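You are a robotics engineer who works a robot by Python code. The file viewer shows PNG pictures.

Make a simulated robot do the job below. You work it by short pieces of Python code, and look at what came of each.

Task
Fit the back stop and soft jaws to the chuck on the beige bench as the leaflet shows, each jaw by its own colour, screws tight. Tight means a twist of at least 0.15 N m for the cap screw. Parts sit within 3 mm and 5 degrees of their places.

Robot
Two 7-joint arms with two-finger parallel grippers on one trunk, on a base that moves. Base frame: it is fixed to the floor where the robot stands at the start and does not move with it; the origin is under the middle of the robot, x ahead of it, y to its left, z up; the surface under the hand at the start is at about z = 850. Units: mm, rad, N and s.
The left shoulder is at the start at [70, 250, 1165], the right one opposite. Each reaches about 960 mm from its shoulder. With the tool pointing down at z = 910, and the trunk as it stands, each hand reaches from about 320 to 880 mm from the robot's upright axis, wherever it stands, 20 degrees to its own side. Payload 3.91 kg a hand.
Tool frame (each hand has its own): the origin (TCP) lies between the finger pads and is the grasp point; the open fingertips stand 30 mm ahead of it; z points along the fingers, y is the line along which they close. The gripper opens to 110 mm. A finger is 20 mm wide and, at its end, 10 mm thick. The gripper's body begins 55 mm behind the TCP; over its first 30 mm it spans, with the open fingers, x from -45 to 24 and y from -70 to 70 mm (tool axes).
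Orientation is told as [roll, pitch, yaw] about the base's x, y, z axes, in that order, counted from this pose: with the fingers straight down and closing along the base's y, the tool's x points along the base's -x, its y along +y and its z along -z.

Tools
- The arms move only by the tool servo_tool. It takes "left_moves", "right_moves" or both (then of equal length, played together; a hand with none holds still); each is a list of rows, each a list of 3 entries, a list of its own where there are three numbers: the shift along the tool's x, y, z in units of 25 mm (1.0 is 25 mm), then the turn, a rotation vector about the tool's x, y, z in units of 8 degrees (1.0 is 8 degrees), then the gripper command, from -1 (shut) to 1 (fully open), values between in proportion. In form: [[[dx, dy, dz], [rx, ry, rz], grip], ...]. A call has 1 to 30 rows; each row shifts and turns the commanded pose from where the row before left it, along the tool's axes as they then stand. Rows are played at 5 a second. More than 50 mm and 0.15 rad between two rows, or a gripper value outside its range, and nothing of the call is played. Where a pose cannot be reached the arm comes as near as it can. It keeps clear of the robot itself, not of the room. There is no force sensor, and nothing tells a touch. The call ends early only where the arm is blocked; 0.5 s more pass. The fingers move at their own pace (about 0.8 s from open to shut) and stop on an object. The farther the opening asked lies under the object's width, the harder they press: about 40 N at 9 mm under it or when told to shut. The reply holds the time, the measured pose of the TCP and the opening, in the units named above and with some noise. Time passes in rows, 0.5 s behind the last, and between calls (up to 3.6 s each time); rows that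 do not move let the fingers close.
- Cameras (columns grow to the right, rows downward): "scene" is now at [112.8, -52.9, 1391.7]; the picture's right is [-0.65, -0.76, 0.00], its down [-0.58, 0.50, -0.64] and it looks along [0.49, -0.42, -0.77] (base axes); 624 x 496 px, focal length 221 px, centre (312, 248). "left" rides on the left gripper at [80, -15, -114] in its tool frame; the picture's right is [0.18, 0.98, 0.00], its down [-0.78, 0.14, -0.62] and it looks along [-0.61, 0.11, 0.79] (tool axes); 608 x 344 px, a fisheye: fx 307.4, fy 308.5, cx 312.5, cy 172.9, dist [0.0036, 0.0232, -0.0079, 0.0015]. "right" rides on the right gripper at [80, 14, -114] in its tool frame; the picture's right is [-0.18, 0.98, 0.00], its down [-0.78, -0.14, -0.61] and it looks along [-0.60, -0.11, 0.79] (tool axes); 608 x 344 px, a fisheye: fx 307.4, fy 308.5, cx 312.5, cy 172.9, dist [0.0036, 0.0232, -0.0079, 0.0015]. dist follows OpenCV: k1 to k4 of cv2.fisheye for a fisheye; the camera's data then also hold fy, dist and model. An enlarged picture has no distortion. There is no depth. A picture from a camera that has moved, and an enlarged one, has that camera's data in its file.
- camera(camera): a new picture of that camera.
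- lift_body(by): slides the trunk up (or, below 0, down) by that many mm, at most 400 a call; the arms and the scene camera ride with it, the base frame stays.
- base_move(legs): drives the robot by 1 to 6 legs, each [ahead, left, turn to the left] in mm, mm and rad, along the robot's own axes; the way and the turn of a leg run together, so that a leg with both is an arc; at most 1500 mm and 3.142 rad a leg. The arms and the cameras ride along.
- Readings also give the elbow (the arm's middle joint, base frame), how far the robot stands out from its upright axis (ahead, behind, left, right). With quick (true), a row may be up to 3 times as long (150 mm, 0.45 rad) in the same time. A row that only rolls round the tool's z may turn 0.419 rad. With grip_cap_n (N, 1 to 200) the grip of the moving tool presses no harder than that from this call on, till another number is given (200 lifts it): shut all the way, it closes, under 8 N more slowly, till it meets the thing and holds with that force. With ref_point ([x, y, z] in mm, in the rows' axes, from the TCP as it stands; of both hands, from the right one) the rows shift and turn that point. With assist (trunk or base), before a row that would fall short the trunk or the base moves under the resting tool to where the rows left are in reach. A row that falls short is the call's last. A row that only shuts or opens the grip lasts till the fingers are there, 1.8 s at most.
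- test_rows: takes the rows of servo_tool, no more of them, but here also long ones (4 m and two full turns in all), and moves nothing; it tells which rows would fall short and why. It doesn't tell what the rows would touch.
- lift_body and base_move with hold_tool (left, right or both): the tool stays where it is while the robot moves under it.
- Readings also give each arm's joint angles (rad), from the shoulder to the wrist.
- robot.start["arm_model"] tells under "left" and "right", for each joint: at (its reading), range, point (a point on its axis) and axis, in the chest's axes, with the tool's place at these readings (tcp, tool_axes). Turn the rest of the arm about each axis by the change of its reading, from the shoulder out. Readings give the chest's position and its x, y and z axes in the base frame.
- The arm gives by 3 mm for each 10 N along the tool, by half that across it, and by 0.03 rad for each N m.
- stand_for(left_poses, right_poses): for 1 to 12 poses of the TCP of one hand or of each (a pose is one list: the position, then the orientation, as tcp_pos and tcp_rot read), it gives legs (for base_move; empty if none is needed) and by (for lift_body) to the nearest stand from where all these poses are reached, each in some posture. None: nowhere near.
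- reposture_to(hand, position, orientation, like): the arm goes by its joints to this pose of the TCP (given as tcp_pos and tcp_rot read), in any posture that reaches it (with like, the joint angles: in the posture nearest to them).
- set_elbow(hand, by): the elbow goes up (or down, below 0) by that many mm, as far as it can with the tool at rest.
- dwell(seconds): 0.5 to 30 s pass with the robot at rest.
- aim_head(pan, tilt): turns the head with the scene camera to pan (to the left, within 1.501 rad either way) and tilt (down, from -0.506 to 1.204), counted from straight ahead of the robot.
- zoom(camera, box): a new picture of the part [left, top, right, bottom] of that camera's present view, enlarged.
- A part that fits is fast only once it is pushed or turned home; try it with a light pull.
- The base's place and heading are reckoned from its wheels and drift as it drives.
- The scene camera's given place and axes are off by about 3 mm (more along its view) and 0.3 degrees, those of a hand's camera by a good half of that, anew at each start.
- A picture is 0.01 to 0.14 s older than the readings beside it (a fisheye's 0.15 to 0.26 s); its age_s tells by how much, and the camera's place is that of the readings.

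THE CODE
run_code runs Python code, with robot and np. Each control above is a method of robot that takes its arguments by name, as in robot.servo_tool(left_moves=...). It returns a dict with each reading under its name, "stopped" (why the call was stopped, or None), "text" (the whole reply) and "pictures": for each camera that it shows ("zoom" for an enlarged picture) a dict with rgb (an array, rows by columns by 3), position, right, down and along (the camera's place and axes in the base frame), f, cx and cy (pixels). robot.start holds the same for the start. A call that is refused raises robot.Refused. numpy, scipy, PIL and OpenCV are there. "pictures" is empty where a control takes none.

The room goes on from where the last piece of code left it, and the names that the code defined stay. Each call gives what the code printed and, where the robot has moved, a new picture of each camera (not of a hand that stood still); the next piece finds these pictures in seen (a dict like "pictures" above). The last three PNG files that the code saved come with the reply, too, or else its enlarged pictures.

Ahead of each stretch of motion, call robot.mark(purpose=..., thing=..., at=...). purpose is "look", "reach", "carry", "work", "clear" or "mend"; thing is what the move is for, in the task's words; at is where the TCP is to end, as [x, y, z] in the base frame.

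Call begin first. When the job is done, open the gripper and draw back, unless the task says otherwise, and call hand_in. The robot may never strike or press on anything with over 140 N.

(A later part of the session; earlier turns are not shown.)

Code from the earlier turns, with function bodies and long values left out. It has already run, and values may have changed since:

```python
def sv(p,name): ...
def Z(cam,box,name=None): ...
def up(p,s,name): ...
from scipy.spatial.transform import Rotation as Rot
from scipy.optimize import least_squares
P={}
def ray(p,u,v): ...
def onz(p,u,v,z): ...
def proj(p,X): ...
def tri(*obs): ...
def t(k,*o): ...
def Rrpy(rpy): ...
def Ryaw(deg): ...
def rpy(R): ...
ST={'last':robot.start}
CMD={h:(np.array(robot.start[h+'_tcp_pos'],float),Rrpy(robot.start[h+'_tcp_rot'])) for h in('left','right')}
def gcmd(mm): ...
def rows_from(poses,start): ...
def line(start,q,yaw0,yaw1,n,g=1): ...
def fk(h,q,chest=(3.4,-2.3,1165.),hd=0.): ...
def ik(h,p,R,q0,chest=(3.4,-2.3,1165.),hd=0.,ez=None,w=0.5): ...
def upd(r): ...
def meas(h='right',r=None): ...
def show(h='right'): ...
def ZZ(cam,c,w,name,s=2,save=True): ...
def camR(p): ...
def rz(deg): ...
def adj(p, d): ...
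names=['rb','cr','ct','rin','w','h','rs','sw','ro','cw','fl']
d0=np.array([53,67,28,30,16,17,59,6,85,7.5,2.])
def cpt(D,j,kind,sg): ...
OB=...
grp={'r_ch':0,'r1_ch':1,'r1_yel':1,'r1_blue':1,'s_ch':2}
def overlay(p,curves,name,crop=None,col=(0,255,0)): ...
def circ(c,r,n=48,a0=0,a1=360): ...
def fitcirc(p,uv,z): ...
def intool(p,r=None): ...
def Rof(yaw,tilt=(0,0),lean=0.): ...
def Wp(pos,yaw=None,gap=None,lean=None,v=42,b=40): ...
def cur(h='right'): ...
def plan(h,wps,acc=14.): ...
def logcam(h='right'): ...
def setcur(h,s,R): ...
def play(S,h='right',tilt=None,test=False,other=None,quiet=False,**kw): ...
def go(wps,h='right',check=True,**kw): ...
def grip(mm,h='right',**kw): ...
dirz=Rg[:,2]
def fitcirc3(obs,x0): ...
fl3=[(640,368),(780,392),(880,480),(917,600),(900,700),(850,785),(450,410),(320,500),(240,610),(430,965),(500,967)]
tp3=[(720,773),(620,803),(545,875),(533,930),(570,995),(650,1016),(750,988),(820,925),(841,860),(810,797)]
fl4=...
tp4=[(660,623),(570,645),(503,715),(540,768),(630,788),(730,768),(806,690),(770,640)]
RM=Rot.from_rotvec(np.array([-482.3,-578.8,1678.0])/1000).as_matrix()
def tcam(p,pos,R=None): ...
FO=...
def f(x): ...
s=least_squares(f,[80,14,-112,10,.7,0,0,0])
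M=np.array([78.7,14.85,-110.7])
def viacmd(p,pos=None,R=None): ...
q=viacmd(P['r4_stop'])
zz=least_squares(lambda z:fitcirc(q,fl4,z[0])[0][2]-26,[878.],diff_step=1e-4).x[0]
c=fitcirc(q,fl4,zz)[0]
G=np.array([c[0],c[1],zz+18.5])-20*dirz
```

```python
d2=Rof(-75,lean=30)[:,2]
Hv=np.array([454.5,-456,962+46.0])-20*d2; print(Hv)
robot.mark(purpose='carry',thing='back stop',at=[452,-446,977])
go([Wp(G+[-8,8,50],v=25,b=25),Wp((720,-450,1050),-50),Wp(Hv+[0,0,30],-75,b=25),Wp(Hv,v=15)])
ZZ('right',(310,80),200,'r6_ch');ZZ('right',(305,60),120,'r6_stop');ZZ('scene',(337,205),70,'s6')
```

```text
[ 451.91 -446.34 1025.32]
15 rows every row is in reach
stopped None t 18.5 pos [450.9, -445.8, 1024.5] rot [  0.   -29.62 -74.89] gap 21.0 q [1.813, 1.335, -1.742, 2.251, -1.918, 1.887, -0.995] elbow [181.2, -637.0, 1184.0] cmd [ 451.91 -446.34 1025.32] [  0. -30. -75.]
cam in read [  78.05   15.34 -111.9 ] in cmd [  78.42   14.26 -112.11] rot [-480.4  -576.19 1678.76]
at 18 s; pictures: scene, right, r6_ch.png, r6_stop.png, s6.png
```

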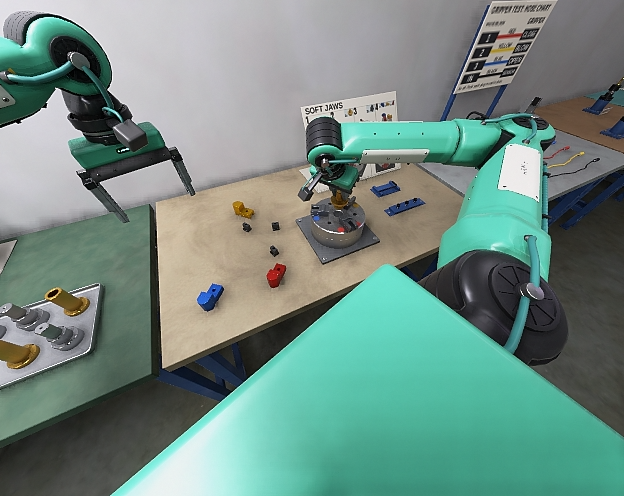

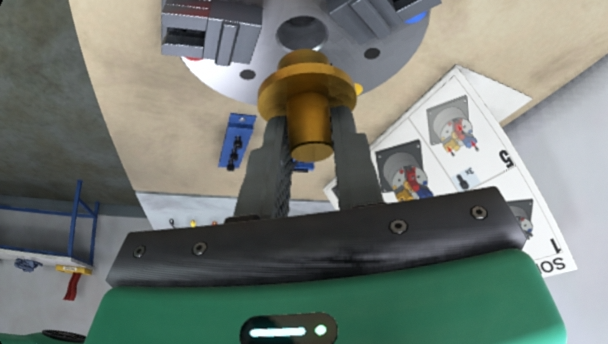

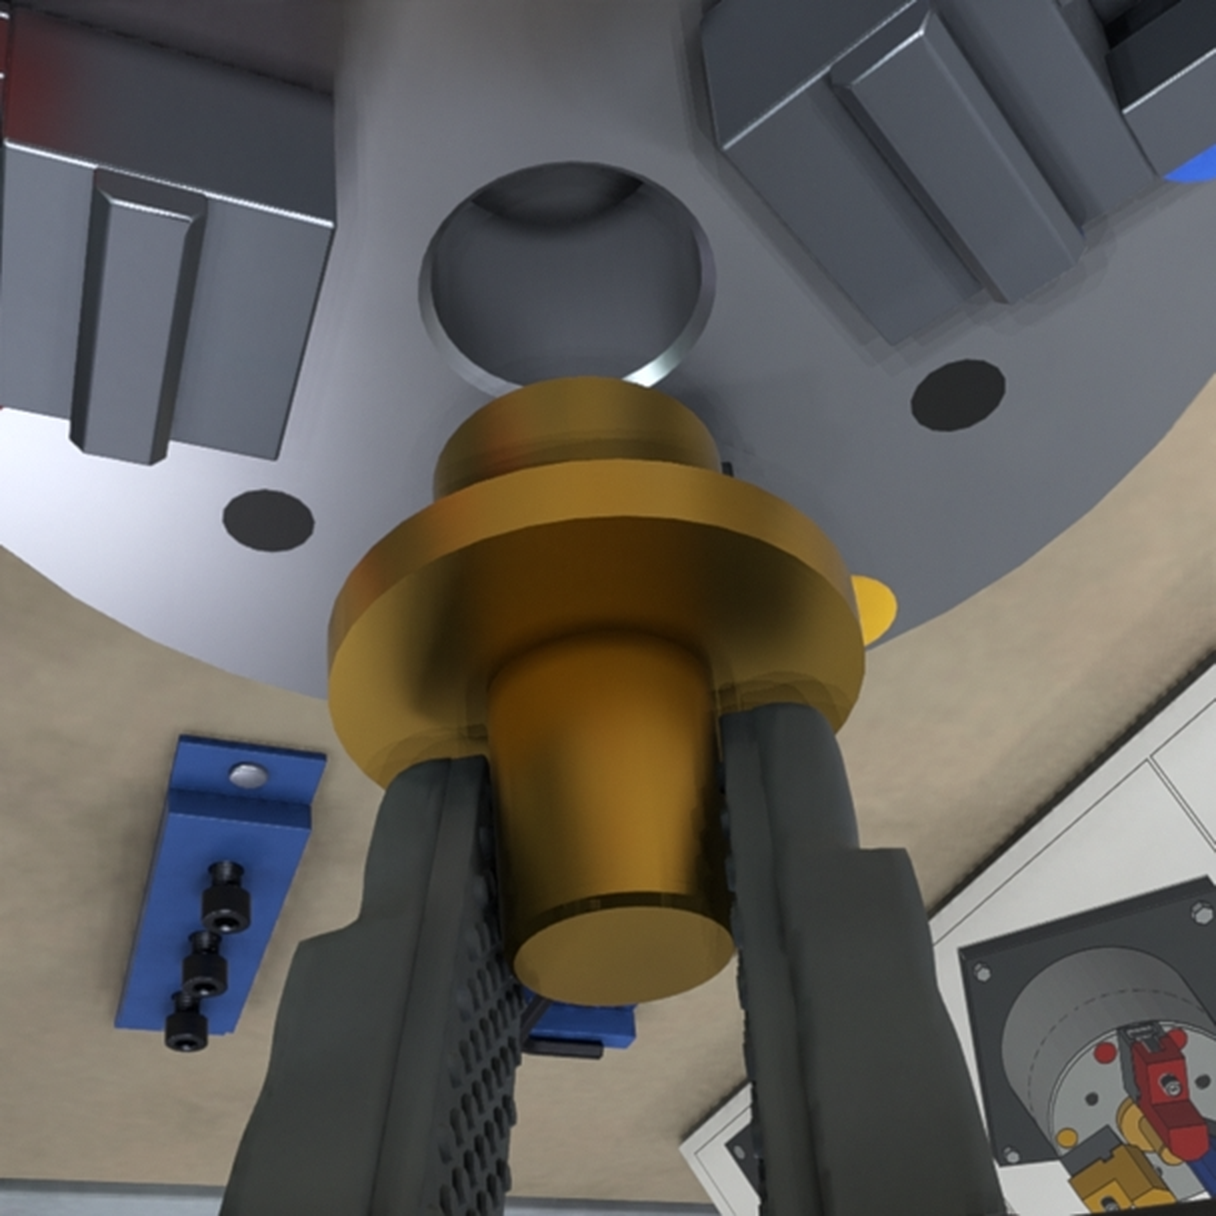

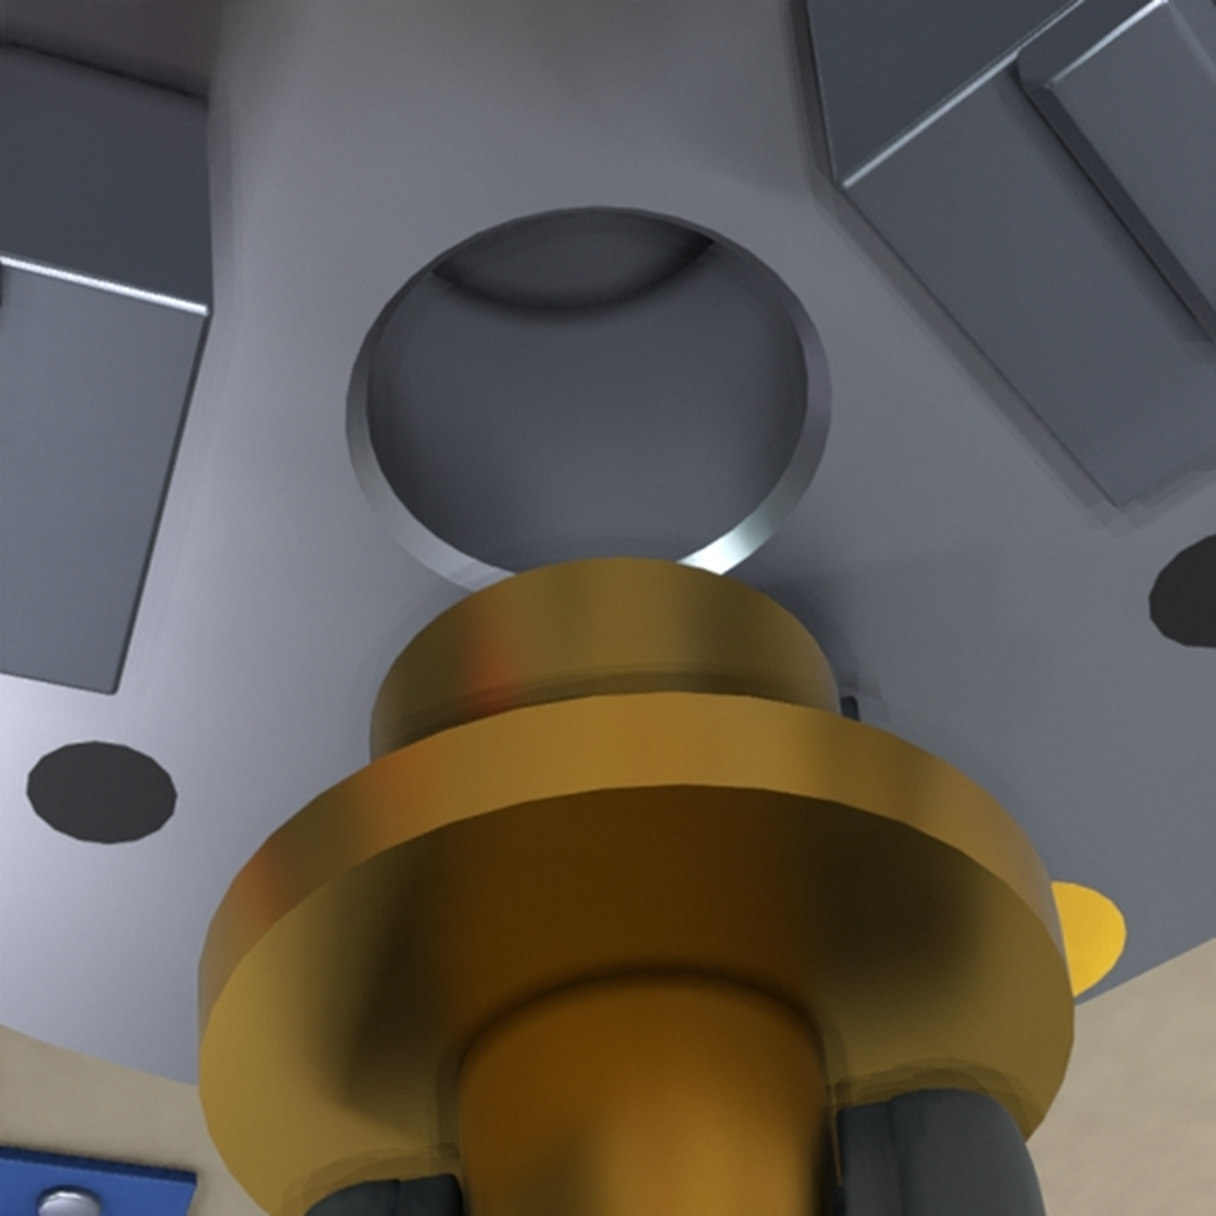

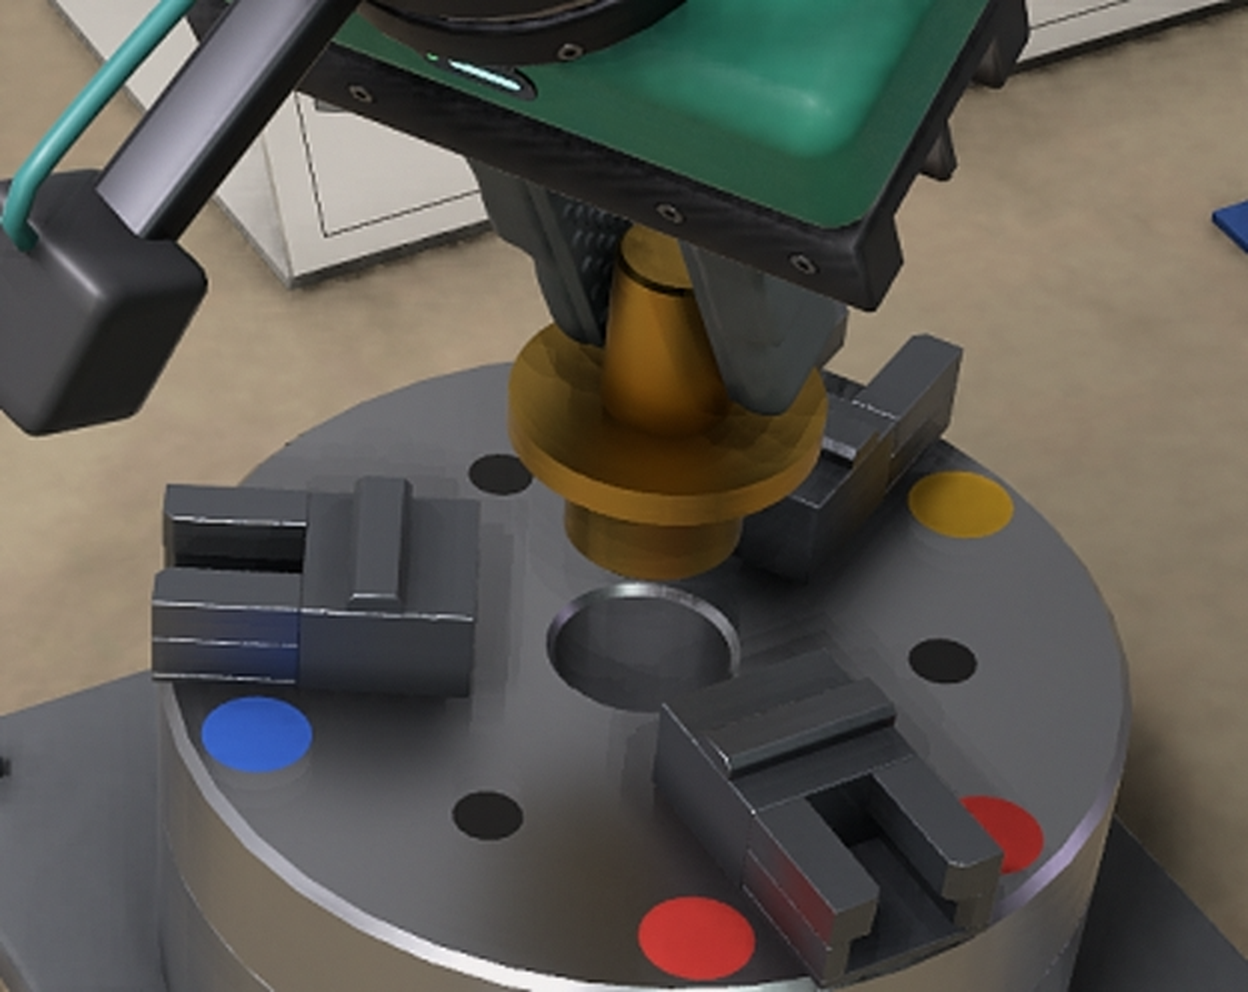

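```python
OB['r6_ch']=[(0,'blk',0,268.5,520.5),(1,'blk',0,958,395.5),(0,'in',-1,334,224),(0,'in',1,277,460),(2,'in',1,723,150),(2,'in',-1,893,346),(2,'se',-1,1123,112),(0,'seo',-1,6,141)]
OB['r2_ch']=[(1,'blk',0,371.5,904),(2,'col',-1,233.5,735.5),(1,'col',1,521.5,1034.5),(1,'in',1,232,1018),(1,'inb',1,323,959),(1,'seo',1,392,1092),(1,'out',1,503,1154),(2,'seo',-1,28,783),(2,'in',-1,70,887),(2,'inb',-1,184,831)]
OB['s6']=[(2,'blk',0,488,815),(0,'blk',0,943,660.5),(2,'col',1,257,734.5),(0,'col',-1,696.5,937.5),(1,'col',-1,961,504.5),(2,'in',1,474,618),(2,'in',-1,479,501),(0,'in',-1,664,704),(2,'out',1,154,600),(2,'out',-1,166,485),(1,'out',-1,963,349),(0,'out',1,1002,855),(0,'out',-1,836,914)]
grp.update(r6_ch=3,r2_ch=4,s6=5)
def BA():
    ng=max(grp.values())+1; sc=[any(k[0]=='s' and g==i for k,g in grp.items()) for i in range(ng)]
    sig=np.concatenate([[3,3,3,5,5,5] if s_ else [1,1,1,2.5,2.5,2.5] for s_ in sc])
    def f(x,pr=False):
        C=x[:3];th=x[3];D=dict(zip(names,x[4:15]));res=[]
        for k,o in OB.items():
            p=adj(P[k],x[15+6*grp[k]:21+6*grp[k]])
            e=np.array([proj(p,C+rz(th)@cpt(D,j,kd,sg))-(u,v) for j,kd,sg,u,v in o]); res+=list((e/np.array([[0.6 if t_[1] in('blk','col') else 1.5] for t_ in o])).ravel())
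            if pr: print(k,np.round(np.abs(e).max(),1),end='; ')
        return res+list(x[15:]/sig)+[x[14]-2]
    x=least_squares(f,np.r_[454,-456,934,165,d0,np.zeros(6*ng)],loss='soft_l1').x; f(x,True)
    print('\n',x[:4],{k:round(float(v),2) for k,v in zip(names,x[4:15])});print(x[15:].reshape(-1,6)); return x
x=BA(); CC=x[:3];TH=x[3];D=dict(zip(names,x[4:15]))
h6=adj(P['r6_stop'],x[15+18:21+18]); h6c=adj(P['r6_ch'],x[15+18:21+18]); s6=adj(P['s6'],x[15+30:21+30])
print('bore',fitcirc(h6,[(600,207),(450,256),(365,340),(346,420),(380,510),(460,582),(730,572),(800,495),(831,400),(800,300),(710,232)],CC[2]))
fl6=[(680,784),(560,797),(430,838),(300,912),(220,1000),(200,1080),(230,1160),(1040,1120),(1074,1020),(1030,910),(940,838),(810,795)]
sh6=[(620,557),(520,574),(430,627),(385,680),(710,570),(790,620),(828,670)]
for z in (988,990,992): print(z,fitcirc(h6,fl6,z),fitcirc(h6c,[(630,906),(560,921),(514,962),(540,992),(610,1005),(690,988),(735,945),(700,913)],z+28),fitcirc(s6,[(510,395),(540,452),(600,484),(680,493),(770,480),(815,447),(828,405),(550,326)],z))
for z in (962,964,966): print(z,fitcirc(h6,sh6,z),fitcirc(s6,[(572,540),(600,567),(660,580),(710,570),(738,545)],z))
ZZ('right',(210,40),110,'r6_red');ZZ('scene',(343,228),30,'s6_red')
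```

```text
r_ch 2.7; r1_ch 4.4; r1_yel 3.4; r1_blue 2.0; s_ch 1.9; r6_ch 5.5; r2_ch 5.8; s6 2.2; 
 [ 454.85 -456.53  932.96  164.87] {'rb': 51.94, 'cr': 65.84, 'ct': 27.97, 'rin': 30.33, 'w': 15.7, 'h': 17.45, 'rs': 59.91, 'sw': 6.57, 'ro': 84.78, 'cw': 8.36, 'fl': 2.0}
[[ 0.46  0.31 -0.44  3.67  0.68 -1.88]
 [ 1.45 -0.83 -0.81  1.25 -1.42  1.31]
 [-2.43  0.72  4.1  -0.02  3.08 -2.36]
 [-0.39  0.33  0.34 -3.63 -1.36  0.67]
 [-0.47 -0.11  0.19  1.57 -0.18  0.04]
 [-3.36  0.62  3.63  0.2   1.42 -1.62]]
bore (array([ 454.84, -456.37,   16.79]), np.float64(0.3619699676139412))
988 (array([ 453.83, -456.64,   26.56]), np.float64(0.3327288408489153)) (array([ 454.02, -458.34,   10.4 ]), np.float64(0.15999609055912245)) (array([ 454.64, -454.92,   26.03]), np.float64(0.8905122755784056))
990 (array([ 453.4 , -453.83,   26.  ]), np.float64(0.32576333361877374)) (array([ 453.41, -454.32,   10.1 ]), np.float64(0.15525800263317358)) (array([ 452.93, -452.92,   25.9 ]), np.float64(0.8860965168266155))
992 (array([ 452.97, -451.03,   25.45]), np.float64(0.31879782647834176)) (array([ 452.79, -450.3 ,    9.79]), np.float64(0.15051991470133252)) (array([ 451.22, -450.92,   25.77]), np.float64(0.8816807580828652))
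962 (array([ 453.41, -454.93,   14.94]), np.float64(0.16533048954251583)) (array([ 454.03, -454.27,   14.84]), np.float64(0.21085657380161393))
964 (array([ 453.08, -452.76,   14.7 ]), np.float64(0.16260980927990865)) (array([ 452.43, -452.4 ,   14.77]), np.float64(0.20987432363589775))
966 (array([ 452.75, -450.58,   14.45]), np.float64(0.15988912902913555)) (array([ 450.83, -450.53,   14.7 ]), np.float64(0.2088920734819748))
at 18 s; pictures: r6_red.png, s6_red.png
```

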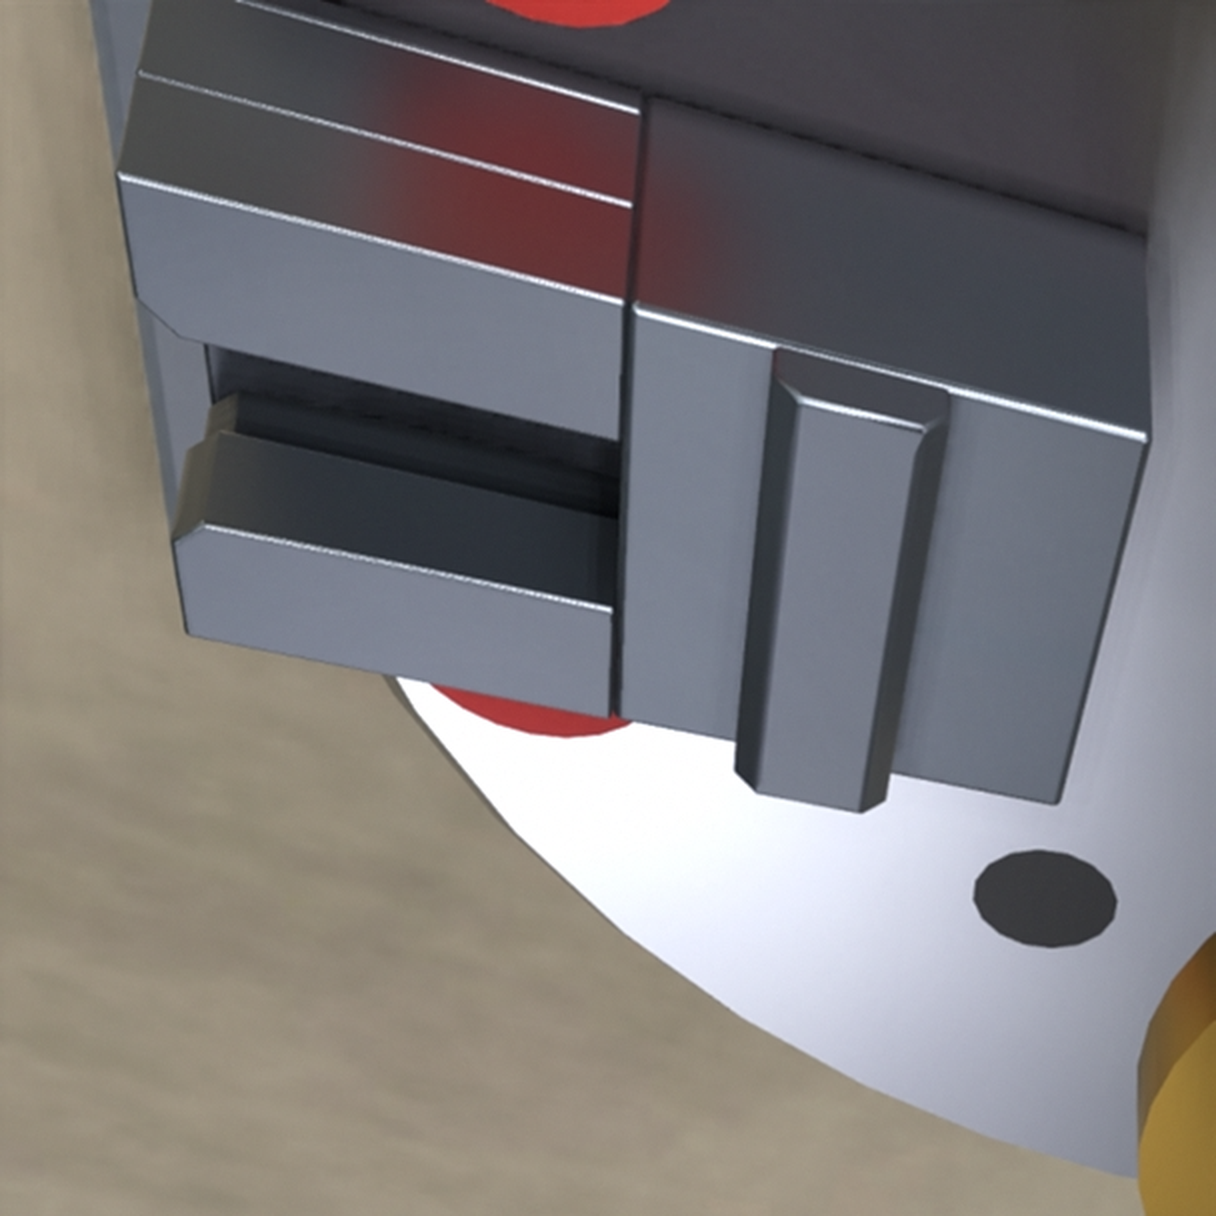

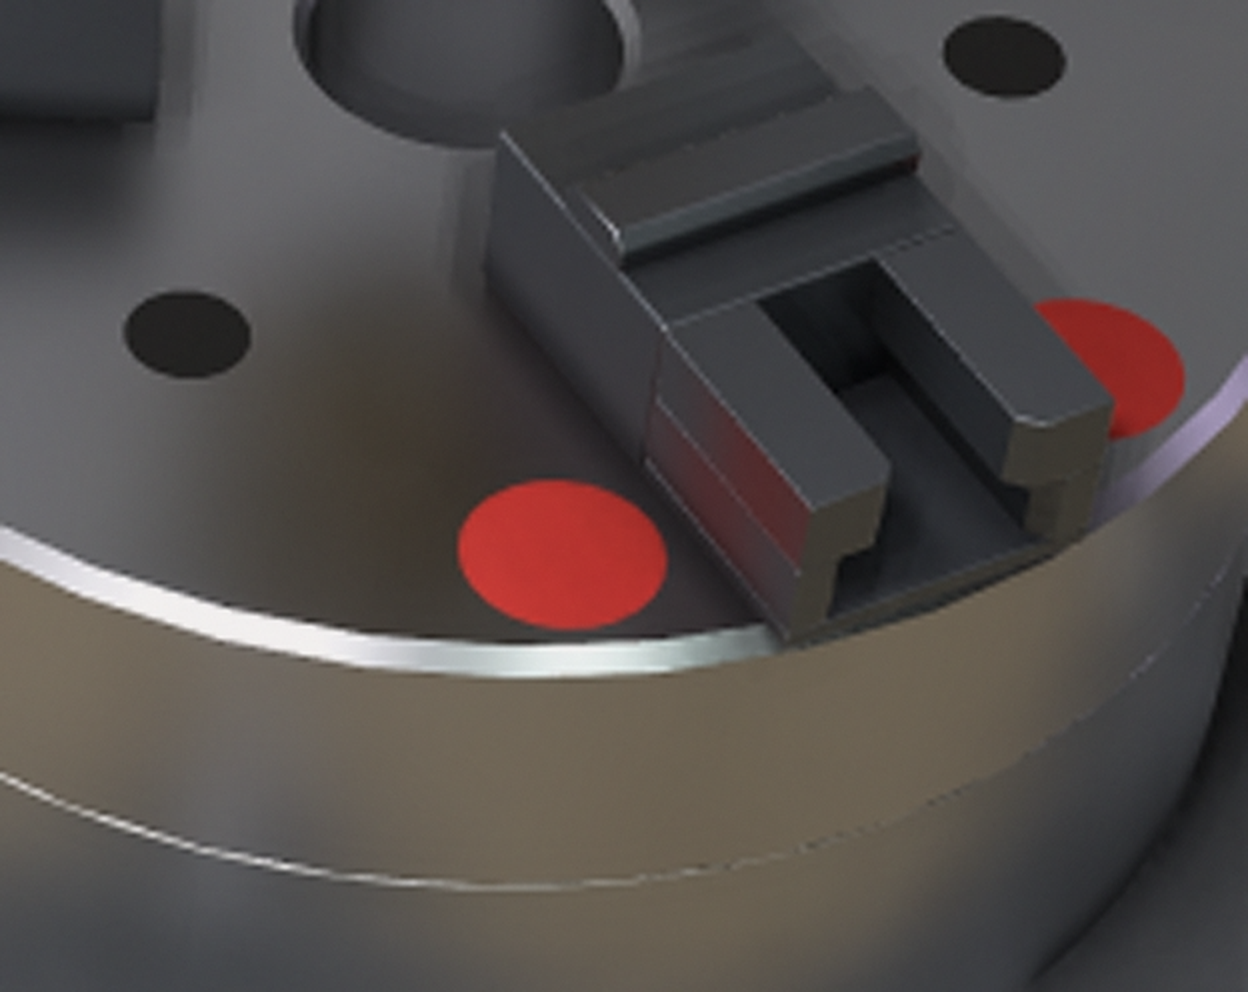

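```python
from scipy.ndimage import map_coordinates,gaussian_filter
def samp(p,X,sig=0.7):
    key=('g',sig)
    if key not in p: p[key]=np.stack([gaussian_filter(p['rgb'][...,c].astype(np.float32),sig) for c in range(3)],-1)
    s=p.get('s',1); uv=(proj(p,X.reshape(-1,3))+.5)/s-.5
    out=np.stack([map_coordinates(p[key][...,c],[uv[:,1],uv[:,0]],order=1,cval=np.nan) for c in range(3)],-1)
    return out.reshape(X.shape[:-1]+(3,))
def findcirc(p,c,R,rng=3.,tol=0.15,rtol=0.04,minfrac=0.35,thr=12):
    c=np.array(c,float); an=np.linspace(0,2*np.pi,90,endpoint=False); U=np.c_[np.cos(an),np.sin(an),0*an]; rs_=np.random.RandomState(0)
    for rg in (rng,0.8):
        rr=np.arange(max(0.3,R-rg),R+rg,0.04); I=samp(p,c+U[:,None,:]*rr[None,:,None])
        g=np.linalg.norm(I[:,6:]-I[:,:-6],axis=-1); ok=~np.isnan(g).any(1); g=np.nan_to_num(g)
        k=g.argmax(1); ok&=g.max(1)>thr*0.5
        if ok.sum()<90*minfrac: return None
        Q=(c+U*rr[k+3][:,None])[ok,:2]; best=None
        for it in range(300):
            a,b=Q[rs_.choice(len(Q),2,replace=False)]; m=(a+b)/2; d=np.linalg.norm(a-b); Rr=R*(1+rtol*rs_.uniform(-1,1))
            if d<R*.5 or d>2*Rr: continue
            n=np.array([a[1]-b[1],b[0]-a[0]])/d; hh=np.sqrt(Rr*Rr-d*d/4)
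            for cc in (m+n*hh,m-n*hh):
                inl=np.abs(np.linalg.norm(Q-cc,axis=1)-Rr)<tol
                if best is None or inl.sum()>best[0].sum(): best=(inl,cc)
        if best is None or best[0].sum()<90*minfrac*(0.6 if rg==rng else 1): return None
        s=least_squares(lambda x:np.r_[np.linalg.norm(Q[best[0]]-x[:2],axis=1)-x[2],0.3*(x[2]-R)],np.r_[best[1],R]).x; c=np.r_[s[:2],c[2]]
    return c,s[2],best[0].sum()/90
def CW(j,r,t,h): return CC+rz(TH+120*j)@np.array([r,t,h],float)
DOTS=[(CC+rz(TH+60+120*j)@np.array([52.,0,0]),5.5) for j in range(3)]+[(CW(j,65.9,sg*28,0),9.) for j in range(3) for sg in(1,-1)]
for k,g in (('r1_ch',1),('r6_ch',3),('s_ch',2)):
    p=adj(P[k],x[15+6*g:21+6*g])
    for c,R in DOTS:
        o=findcirc(p,c,R,rtol=.12)
        if o: print(k,o[0]-c,round(o[1],2),round(o[2],2))
```

```text
r1_ch [-0.01 -0.01  0.  ] 5.86 0.97
r1_ch [-0.16 -0.03  0.  ] 5.84 0.98
r1_ch [-0.03 -0.09  0.  ] 9.46 0.94
r1_ch [-0.02 -0.08  0.  ] 9.51 0.96
r1_ch [-0.13  0.02  0.  ] 9.43 0.76
r6_ch [-0.07 -0.05  0.  ] 5.85 0.99
r6_ch [-0.08 -0.02  0.  ] 5.87 0.96
r6_ch [-0.08 -0.29  0.  ] 9.58 0.36
s_ch [0.25 0.01 0.  ] 5.85 0.79
s_ch [-0.03  0.13  0.  ] 5.82 0.71
s_ch [ 0.14 -0.08  0.  ] 5.86 0.84
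s_ch [0.35 0.04 0.  ] 9.6 0.52
s_ch [ 0.11 -0.13  0.  ] 9.46 0.87
s_ch [-0.07 -0.05  0.  ] 9.56 0.44
s_ch [0.21 0.   0.  ] 9.51 0.76
s_ch [0.1  0.03 0.  ] 9.5 0.83
at 18 s; pictures: none, as the robot has not moved
```

```python
go([Wp(CMD['right'][0]+[1.45,-2.5,-24],v=12)])
ZZ('right',(310,70),200,'r7_ch');ZZ('scene',(337,210),70,'s7')
```

```text
3 rows every row is in reach
stopped None t 19.4 pos [452.6, -448.2, 1002.2] rot [  0.   -29.62 -74.89] gap 21.0 q [1.768, 1.339, -1.763, 2.25, -1.963, 1.845, -0.981] elbow [180.6, -634.4, 1181.0] cmd [ 453.36 -448.84 1001.32] [  0. -30. -75.]
cam in read [  79.69   13.83 -110.88] in cmd [  79.25   13.02 -112.59] rot [-482.52 -576.03 1677.98]
at 19 s; pictures: scene, right, r7_ch.png, s7.png
```

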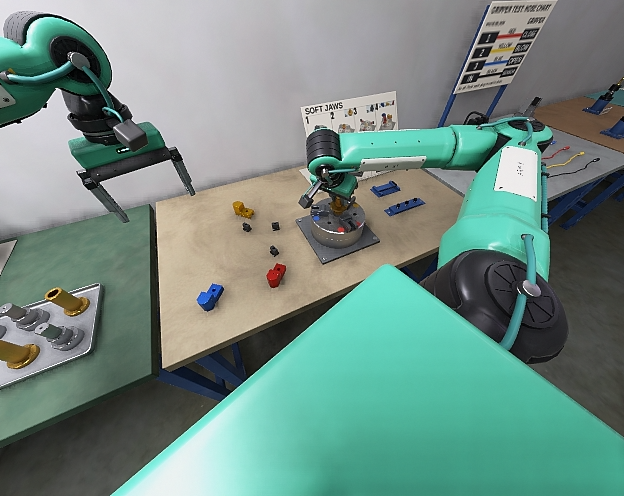

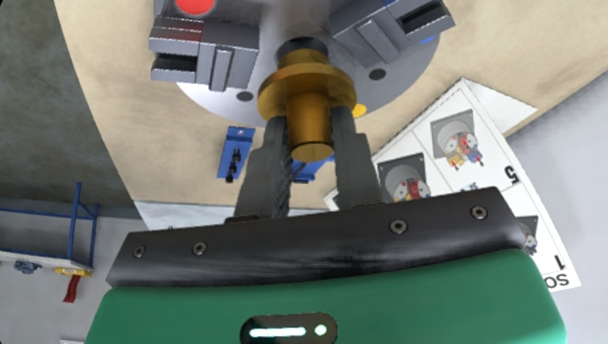

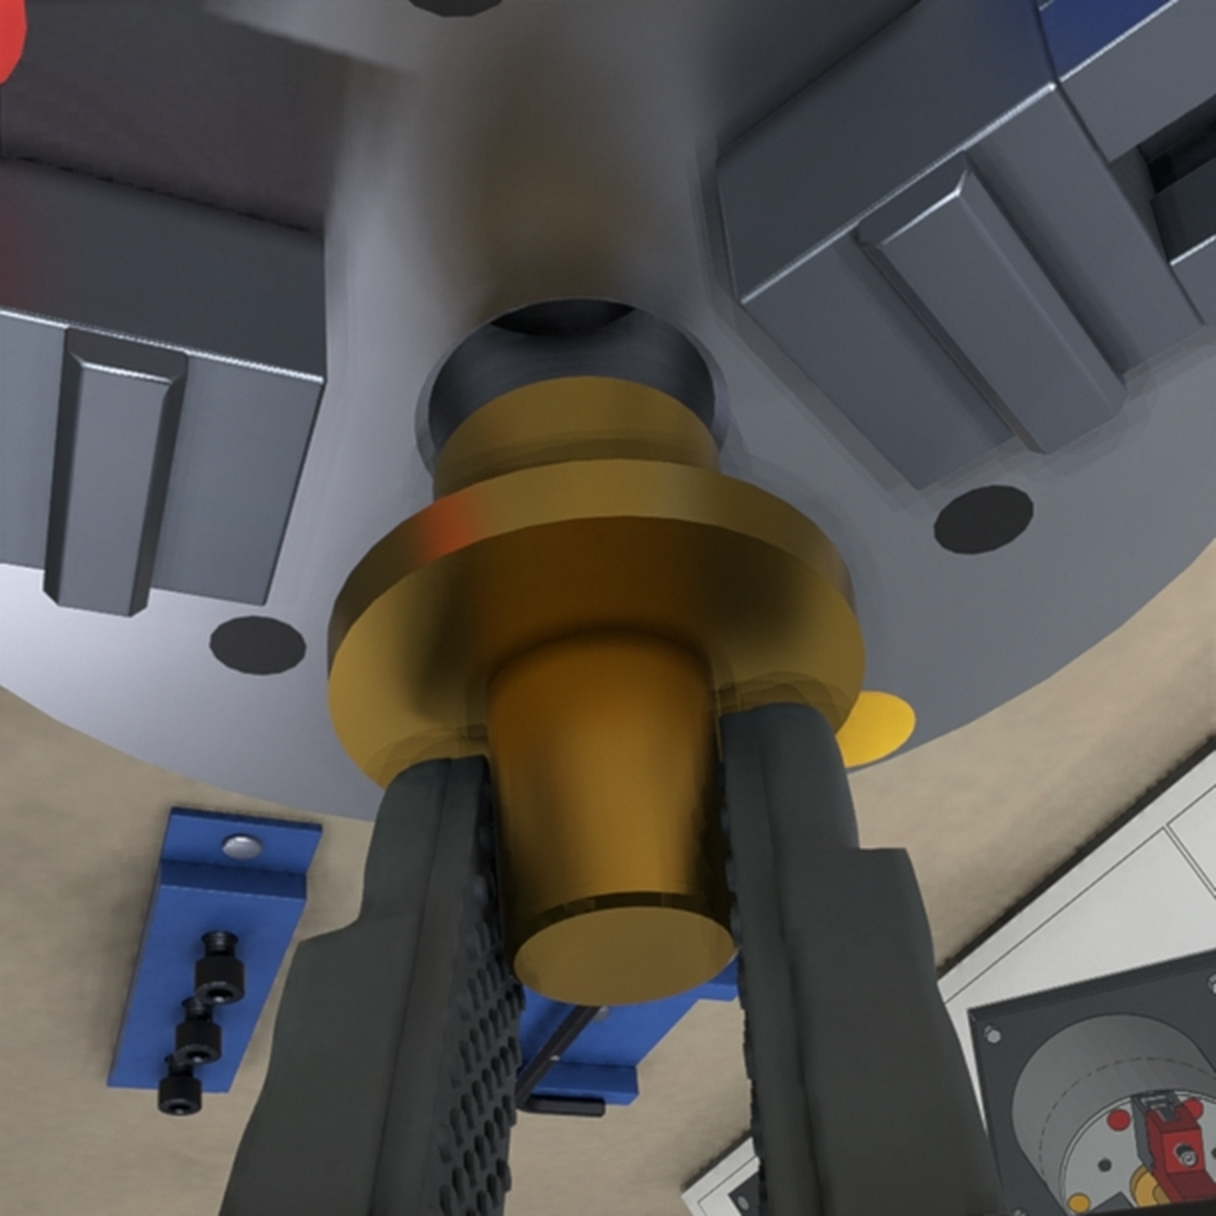

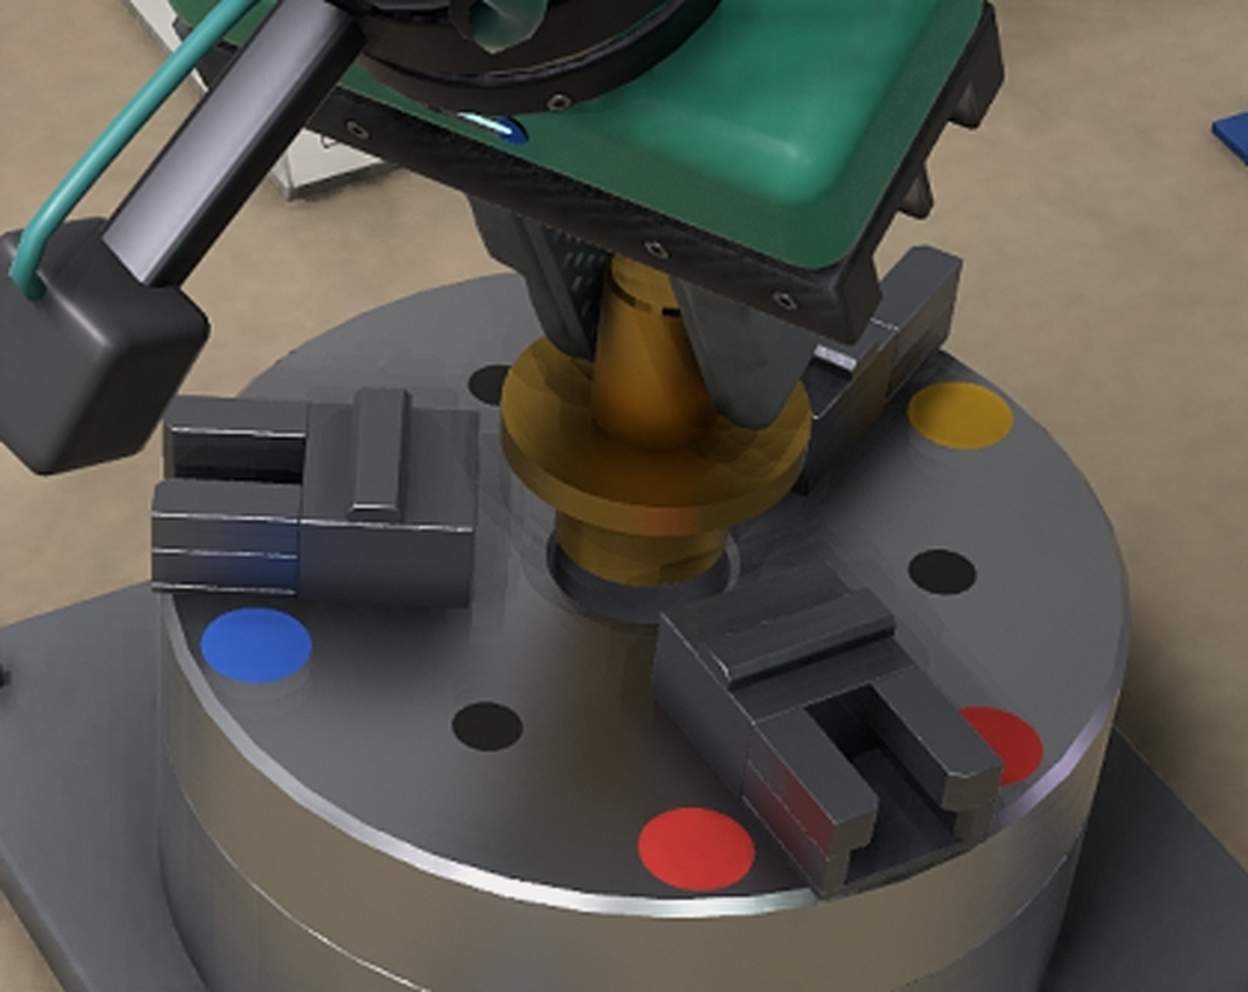

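```python
DOTS=[(CC+rz(TH+60+120*j)@np.array([52.,0,0]),5.85) for j in range(3)]+[(CW(j,65.9,sg*28,0),9.5) for j in range(3) for sg in(1,-1)]
def fishproj(p,X):
    d=camR(p).T@(np.array(X,float)-p['position']); r=np.hypot(d[0],d[1]); th=np.arctan2(r,d[2]); k=p['dist']
    td=th*(1+k[0]*th**2+k[1]*th**4+k[2]*th**6+k[3]*th**8); return np.array([p['cx']+p['f']*td*d[0]/r,p['cy']+p['fy']*td*d[1]/r])
def look(X,w,name,cam='right',save=True):
    f_=robot.camera(camera=cam)['pictures'][cam]
    c=fishproj(f_,X) if cam!='scene' else proj(f_,X)
    return ZZ(cam,c,w,name,save=save)
def locate(cam='right',extra=(),verbose=True):
    f_=robot.camera(camera=cam)['pictures'][cam]; obs=[]
    d=np.zeros(6) if cam!='scene' else np.array([-3,.6,3.8,0,2,-2.])
    pics=[]
    if cam=='scene':
        p=ZZ(cam,proj(f_,CC),75,'tmp',save=False); pics=[(i,p) for i in range(9)]
    else:
        for i,(c,R) in enumerate(DOTS):
            uv=fishproj(f_,c)
            if -10<uv[0]<618 and -10<uv[1]<235: pics.append((i,ZZ(cam,uv,110,'tmp',save=False)))
    sig=np.array([1.5,1.5,1.5,2.5,2.5,2.5]) if cam!='scene' else np.array([4,4,4,5,5,5.])
    for rng in (3.5,1.0):
        obs=[]
        for i,p in pics:
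            c,R=DOTS[i]; q=adj(p,d); o=findcirc(q,c,R,rng=rng,rtol=.025,minfrac=0.45)
            if o and abs(o[1]/R-1)<.03: obs.append((p,c,proj(q,o[0]),o[2],i))
        def f(d):
            r=[(proj(adj(p,d),c)-uv)/(p['f']*p['s'])*np.linalg.norm(c-p['position'])/(0.07/fr**2) for p,c,uv,fr,i in obs]
            r+=[(proj(adj(p,d),c)-uv)/(p['f']*p['s'])*np.linalg.norm(c-p['position'])/0.2 for p,c,uv in extra]
            return np.r_[np.concatenate(r) if r else [],d/sig]
        s=least_squares(f,d,loss='soft_l1'); d=s.x
    if verbose: print('dots',[(o[4],round(o[3],2)) for o in obs],'res',np.round(np.abs(s.fun[:-6]).max(),1) if len(s.fun)>6 else None,'d',d)
    if cam=='scene': return d
    q=adj(f_,d); R=camR(q)@RM.T; pos=q['position']-R@M
    ST['loc']=(pos,R,d)
    if verbose: print('true tcp',pos,'minus cmd',pos-CMD['right'][0],'minus read',pos-meas()[0],'rot err mrad',1000*Rot.from_matrix(R@CMD['right'][1].T).as_rotvec())
    return pos,R,d
pos,R,d=locate()
h7=adj(P['r7_ch'],d)
Q=[onz(h6,u,v,989.9) for u,v in fl6]; fl7=[proj(tcam(P['r7_ch'],h6['position'],camR(h6)),X) for X in Q]
for z in(965,966,967): print(z,fitcirc(h7,fl7,z))
ds=locate('scene'); s7=adj(P['s7'],ds)
for z in(965,966,967): print(z,fitcirc(s7,[(502,410),(530,466),(590,499),(670,508),(750,496),(797,462),(810,420),(545,340)],z))
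```

```text
dots [(0, np.float64(1.0)), (1, np.float64(1.0)), (4, np.float64(0.68)), (5, np.float64(0.48))] res 0.8 d [ 1.    0.    3.15 -0.04 -0.11 -1.02]
true tcp [ 452.5  -447.43 1004.83] minus cmd [-0.86  1.41  3.51] minus read [-0.1   0.77  2.63] rot err mrad [7.99 0.96 2.64]
965 (array([ 455.45, -460.76,   26.97]), np.float64(0.3474413287654947))
966 (array([ 455.23, -459.37,   26.69]), np.float64(0.3438721997808969))
967 (array([ 455.02, -457.97,   26.41]), np.float64(0.3403030708732544))
dots [(0, np.float64(0.89)), (1, np.float64(0.5)), (2, np.float64(0.93)), (3, np.float64(0.57)), (4, np.float64(0.93)), (6, np.float64(0.86)), (7, np.float64(0.9))] res 0.6 d [-2.87  1.37  3.52 -0.48  2.02 -3.1 ]
965 (array([ 455.38, -456.02,   25.86]), np.float64(0.8409135378918187))
966 (array([ 454.57, -455.07,   25.8 ]), np.float64(0.8389405610600669))
967 (array([ 453.76, -454.12,   25.74]), np.float64(0.8369675840011226))
at 19 s; pictures: 101_zoom.png, 102_zoom.png, 104_zoom.png
```

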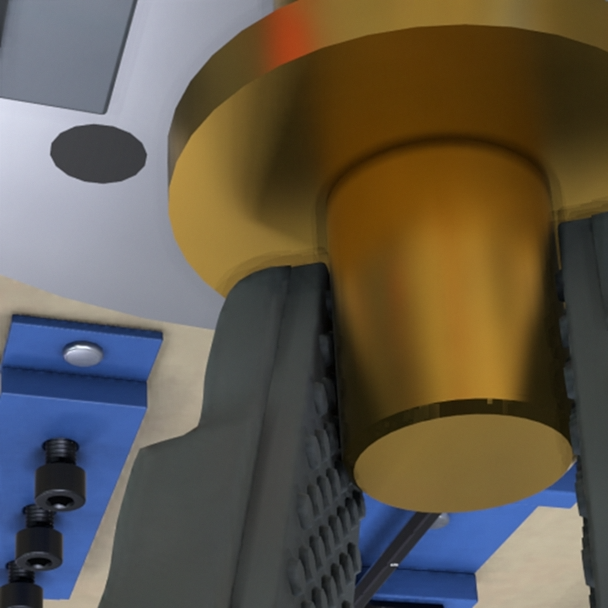

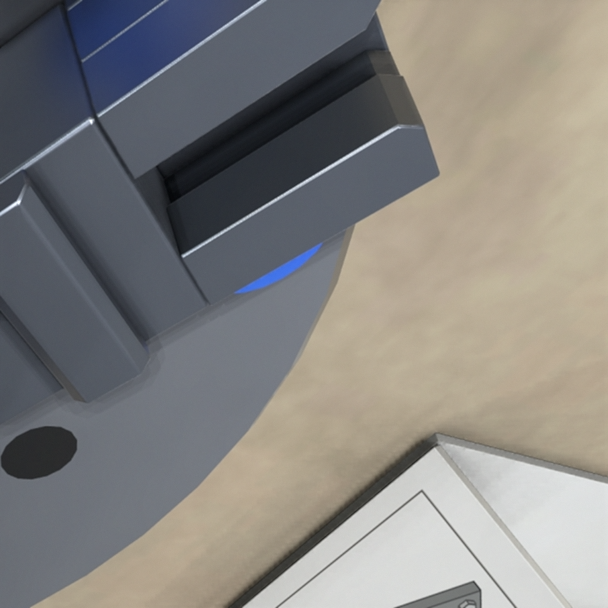

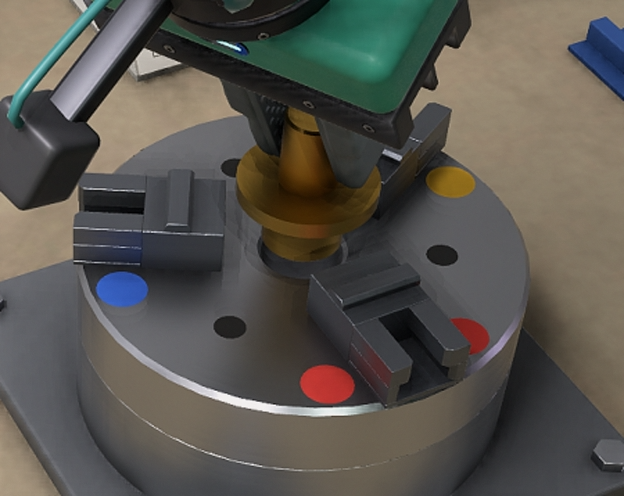

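```python
def settle(t=0.5): upd(robot.dwell(seconds=t))
settle(); show(); logcam()
pos,R,d=locate()
h7=adj(ZZ('right',(310,70),200,'r7_ch'),d)
for z in(965,966,967): print(z,fitcirc(h7,fl7,z))
ds=locate('scene'); s7=adj(ZZ('scene',(337,210),70,'s7'),ds)
overlay(s7,[circ([CC[0],CC[1],965.8],26),circ([CC[0],CC[1],939],15)],'a.png')
```

```text
stopped None t 19.9 pos [452.5, -448.3, 1002.2] rot [  0.   -29.62 -74.89] gap 21.0 q [1.768, 1.339, -1.763, 2.25, -1.963, 1.845, -0.981] elbow [180.6, -634.4, 1181.0] cmd [ 453.36 -448.84 1001.32] [  0. -30. -75.]
cam in read [  79.72   13.93 -110.78] in cmd [  79.22   12.99 -112.45] rot [-482.19 -576.16 1677.81]
dots [(0, np.float64(1.0)), (1, np.float64(1.0)), (4, np.float64(0.72)), (5, np.float64(0.51))] res 0.7 d [ 0.8   0.01  1.04  0.32 -0.35 -1.43]
true tcp [ 452.24 -447.51 1002.57] minus cmd [-1.13  1.33  1.25] minus read [-0.26  0.79  0.37] rot err mrad [8.41 1.04 2.15]
965 (array([ 454.7 , -457.69,   26.34]), np.float64(0.3405179985000366))
966 (array([ 454.48, -456.29,   26.06]), np.float64(0.33693887700798797))
967 (array([ 454.27, -454.89,   25.79]), np.float64(0.33335975542888363))
dots [(0, np.float64(0.88)), (1, np.float64(0.5)), (2, np.float64(0.93)), (3, np.float64(0.57)), (4, np.float64(0.93)), (6, np.float64(0.84)), (7, np.float64(0.89))] res 0.5 d [-3.06  1.23  3.68 -0.15  1.89 -2.92]
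at 20 s; pictures: scene, r7_ch.png, s7.png, a.png
```

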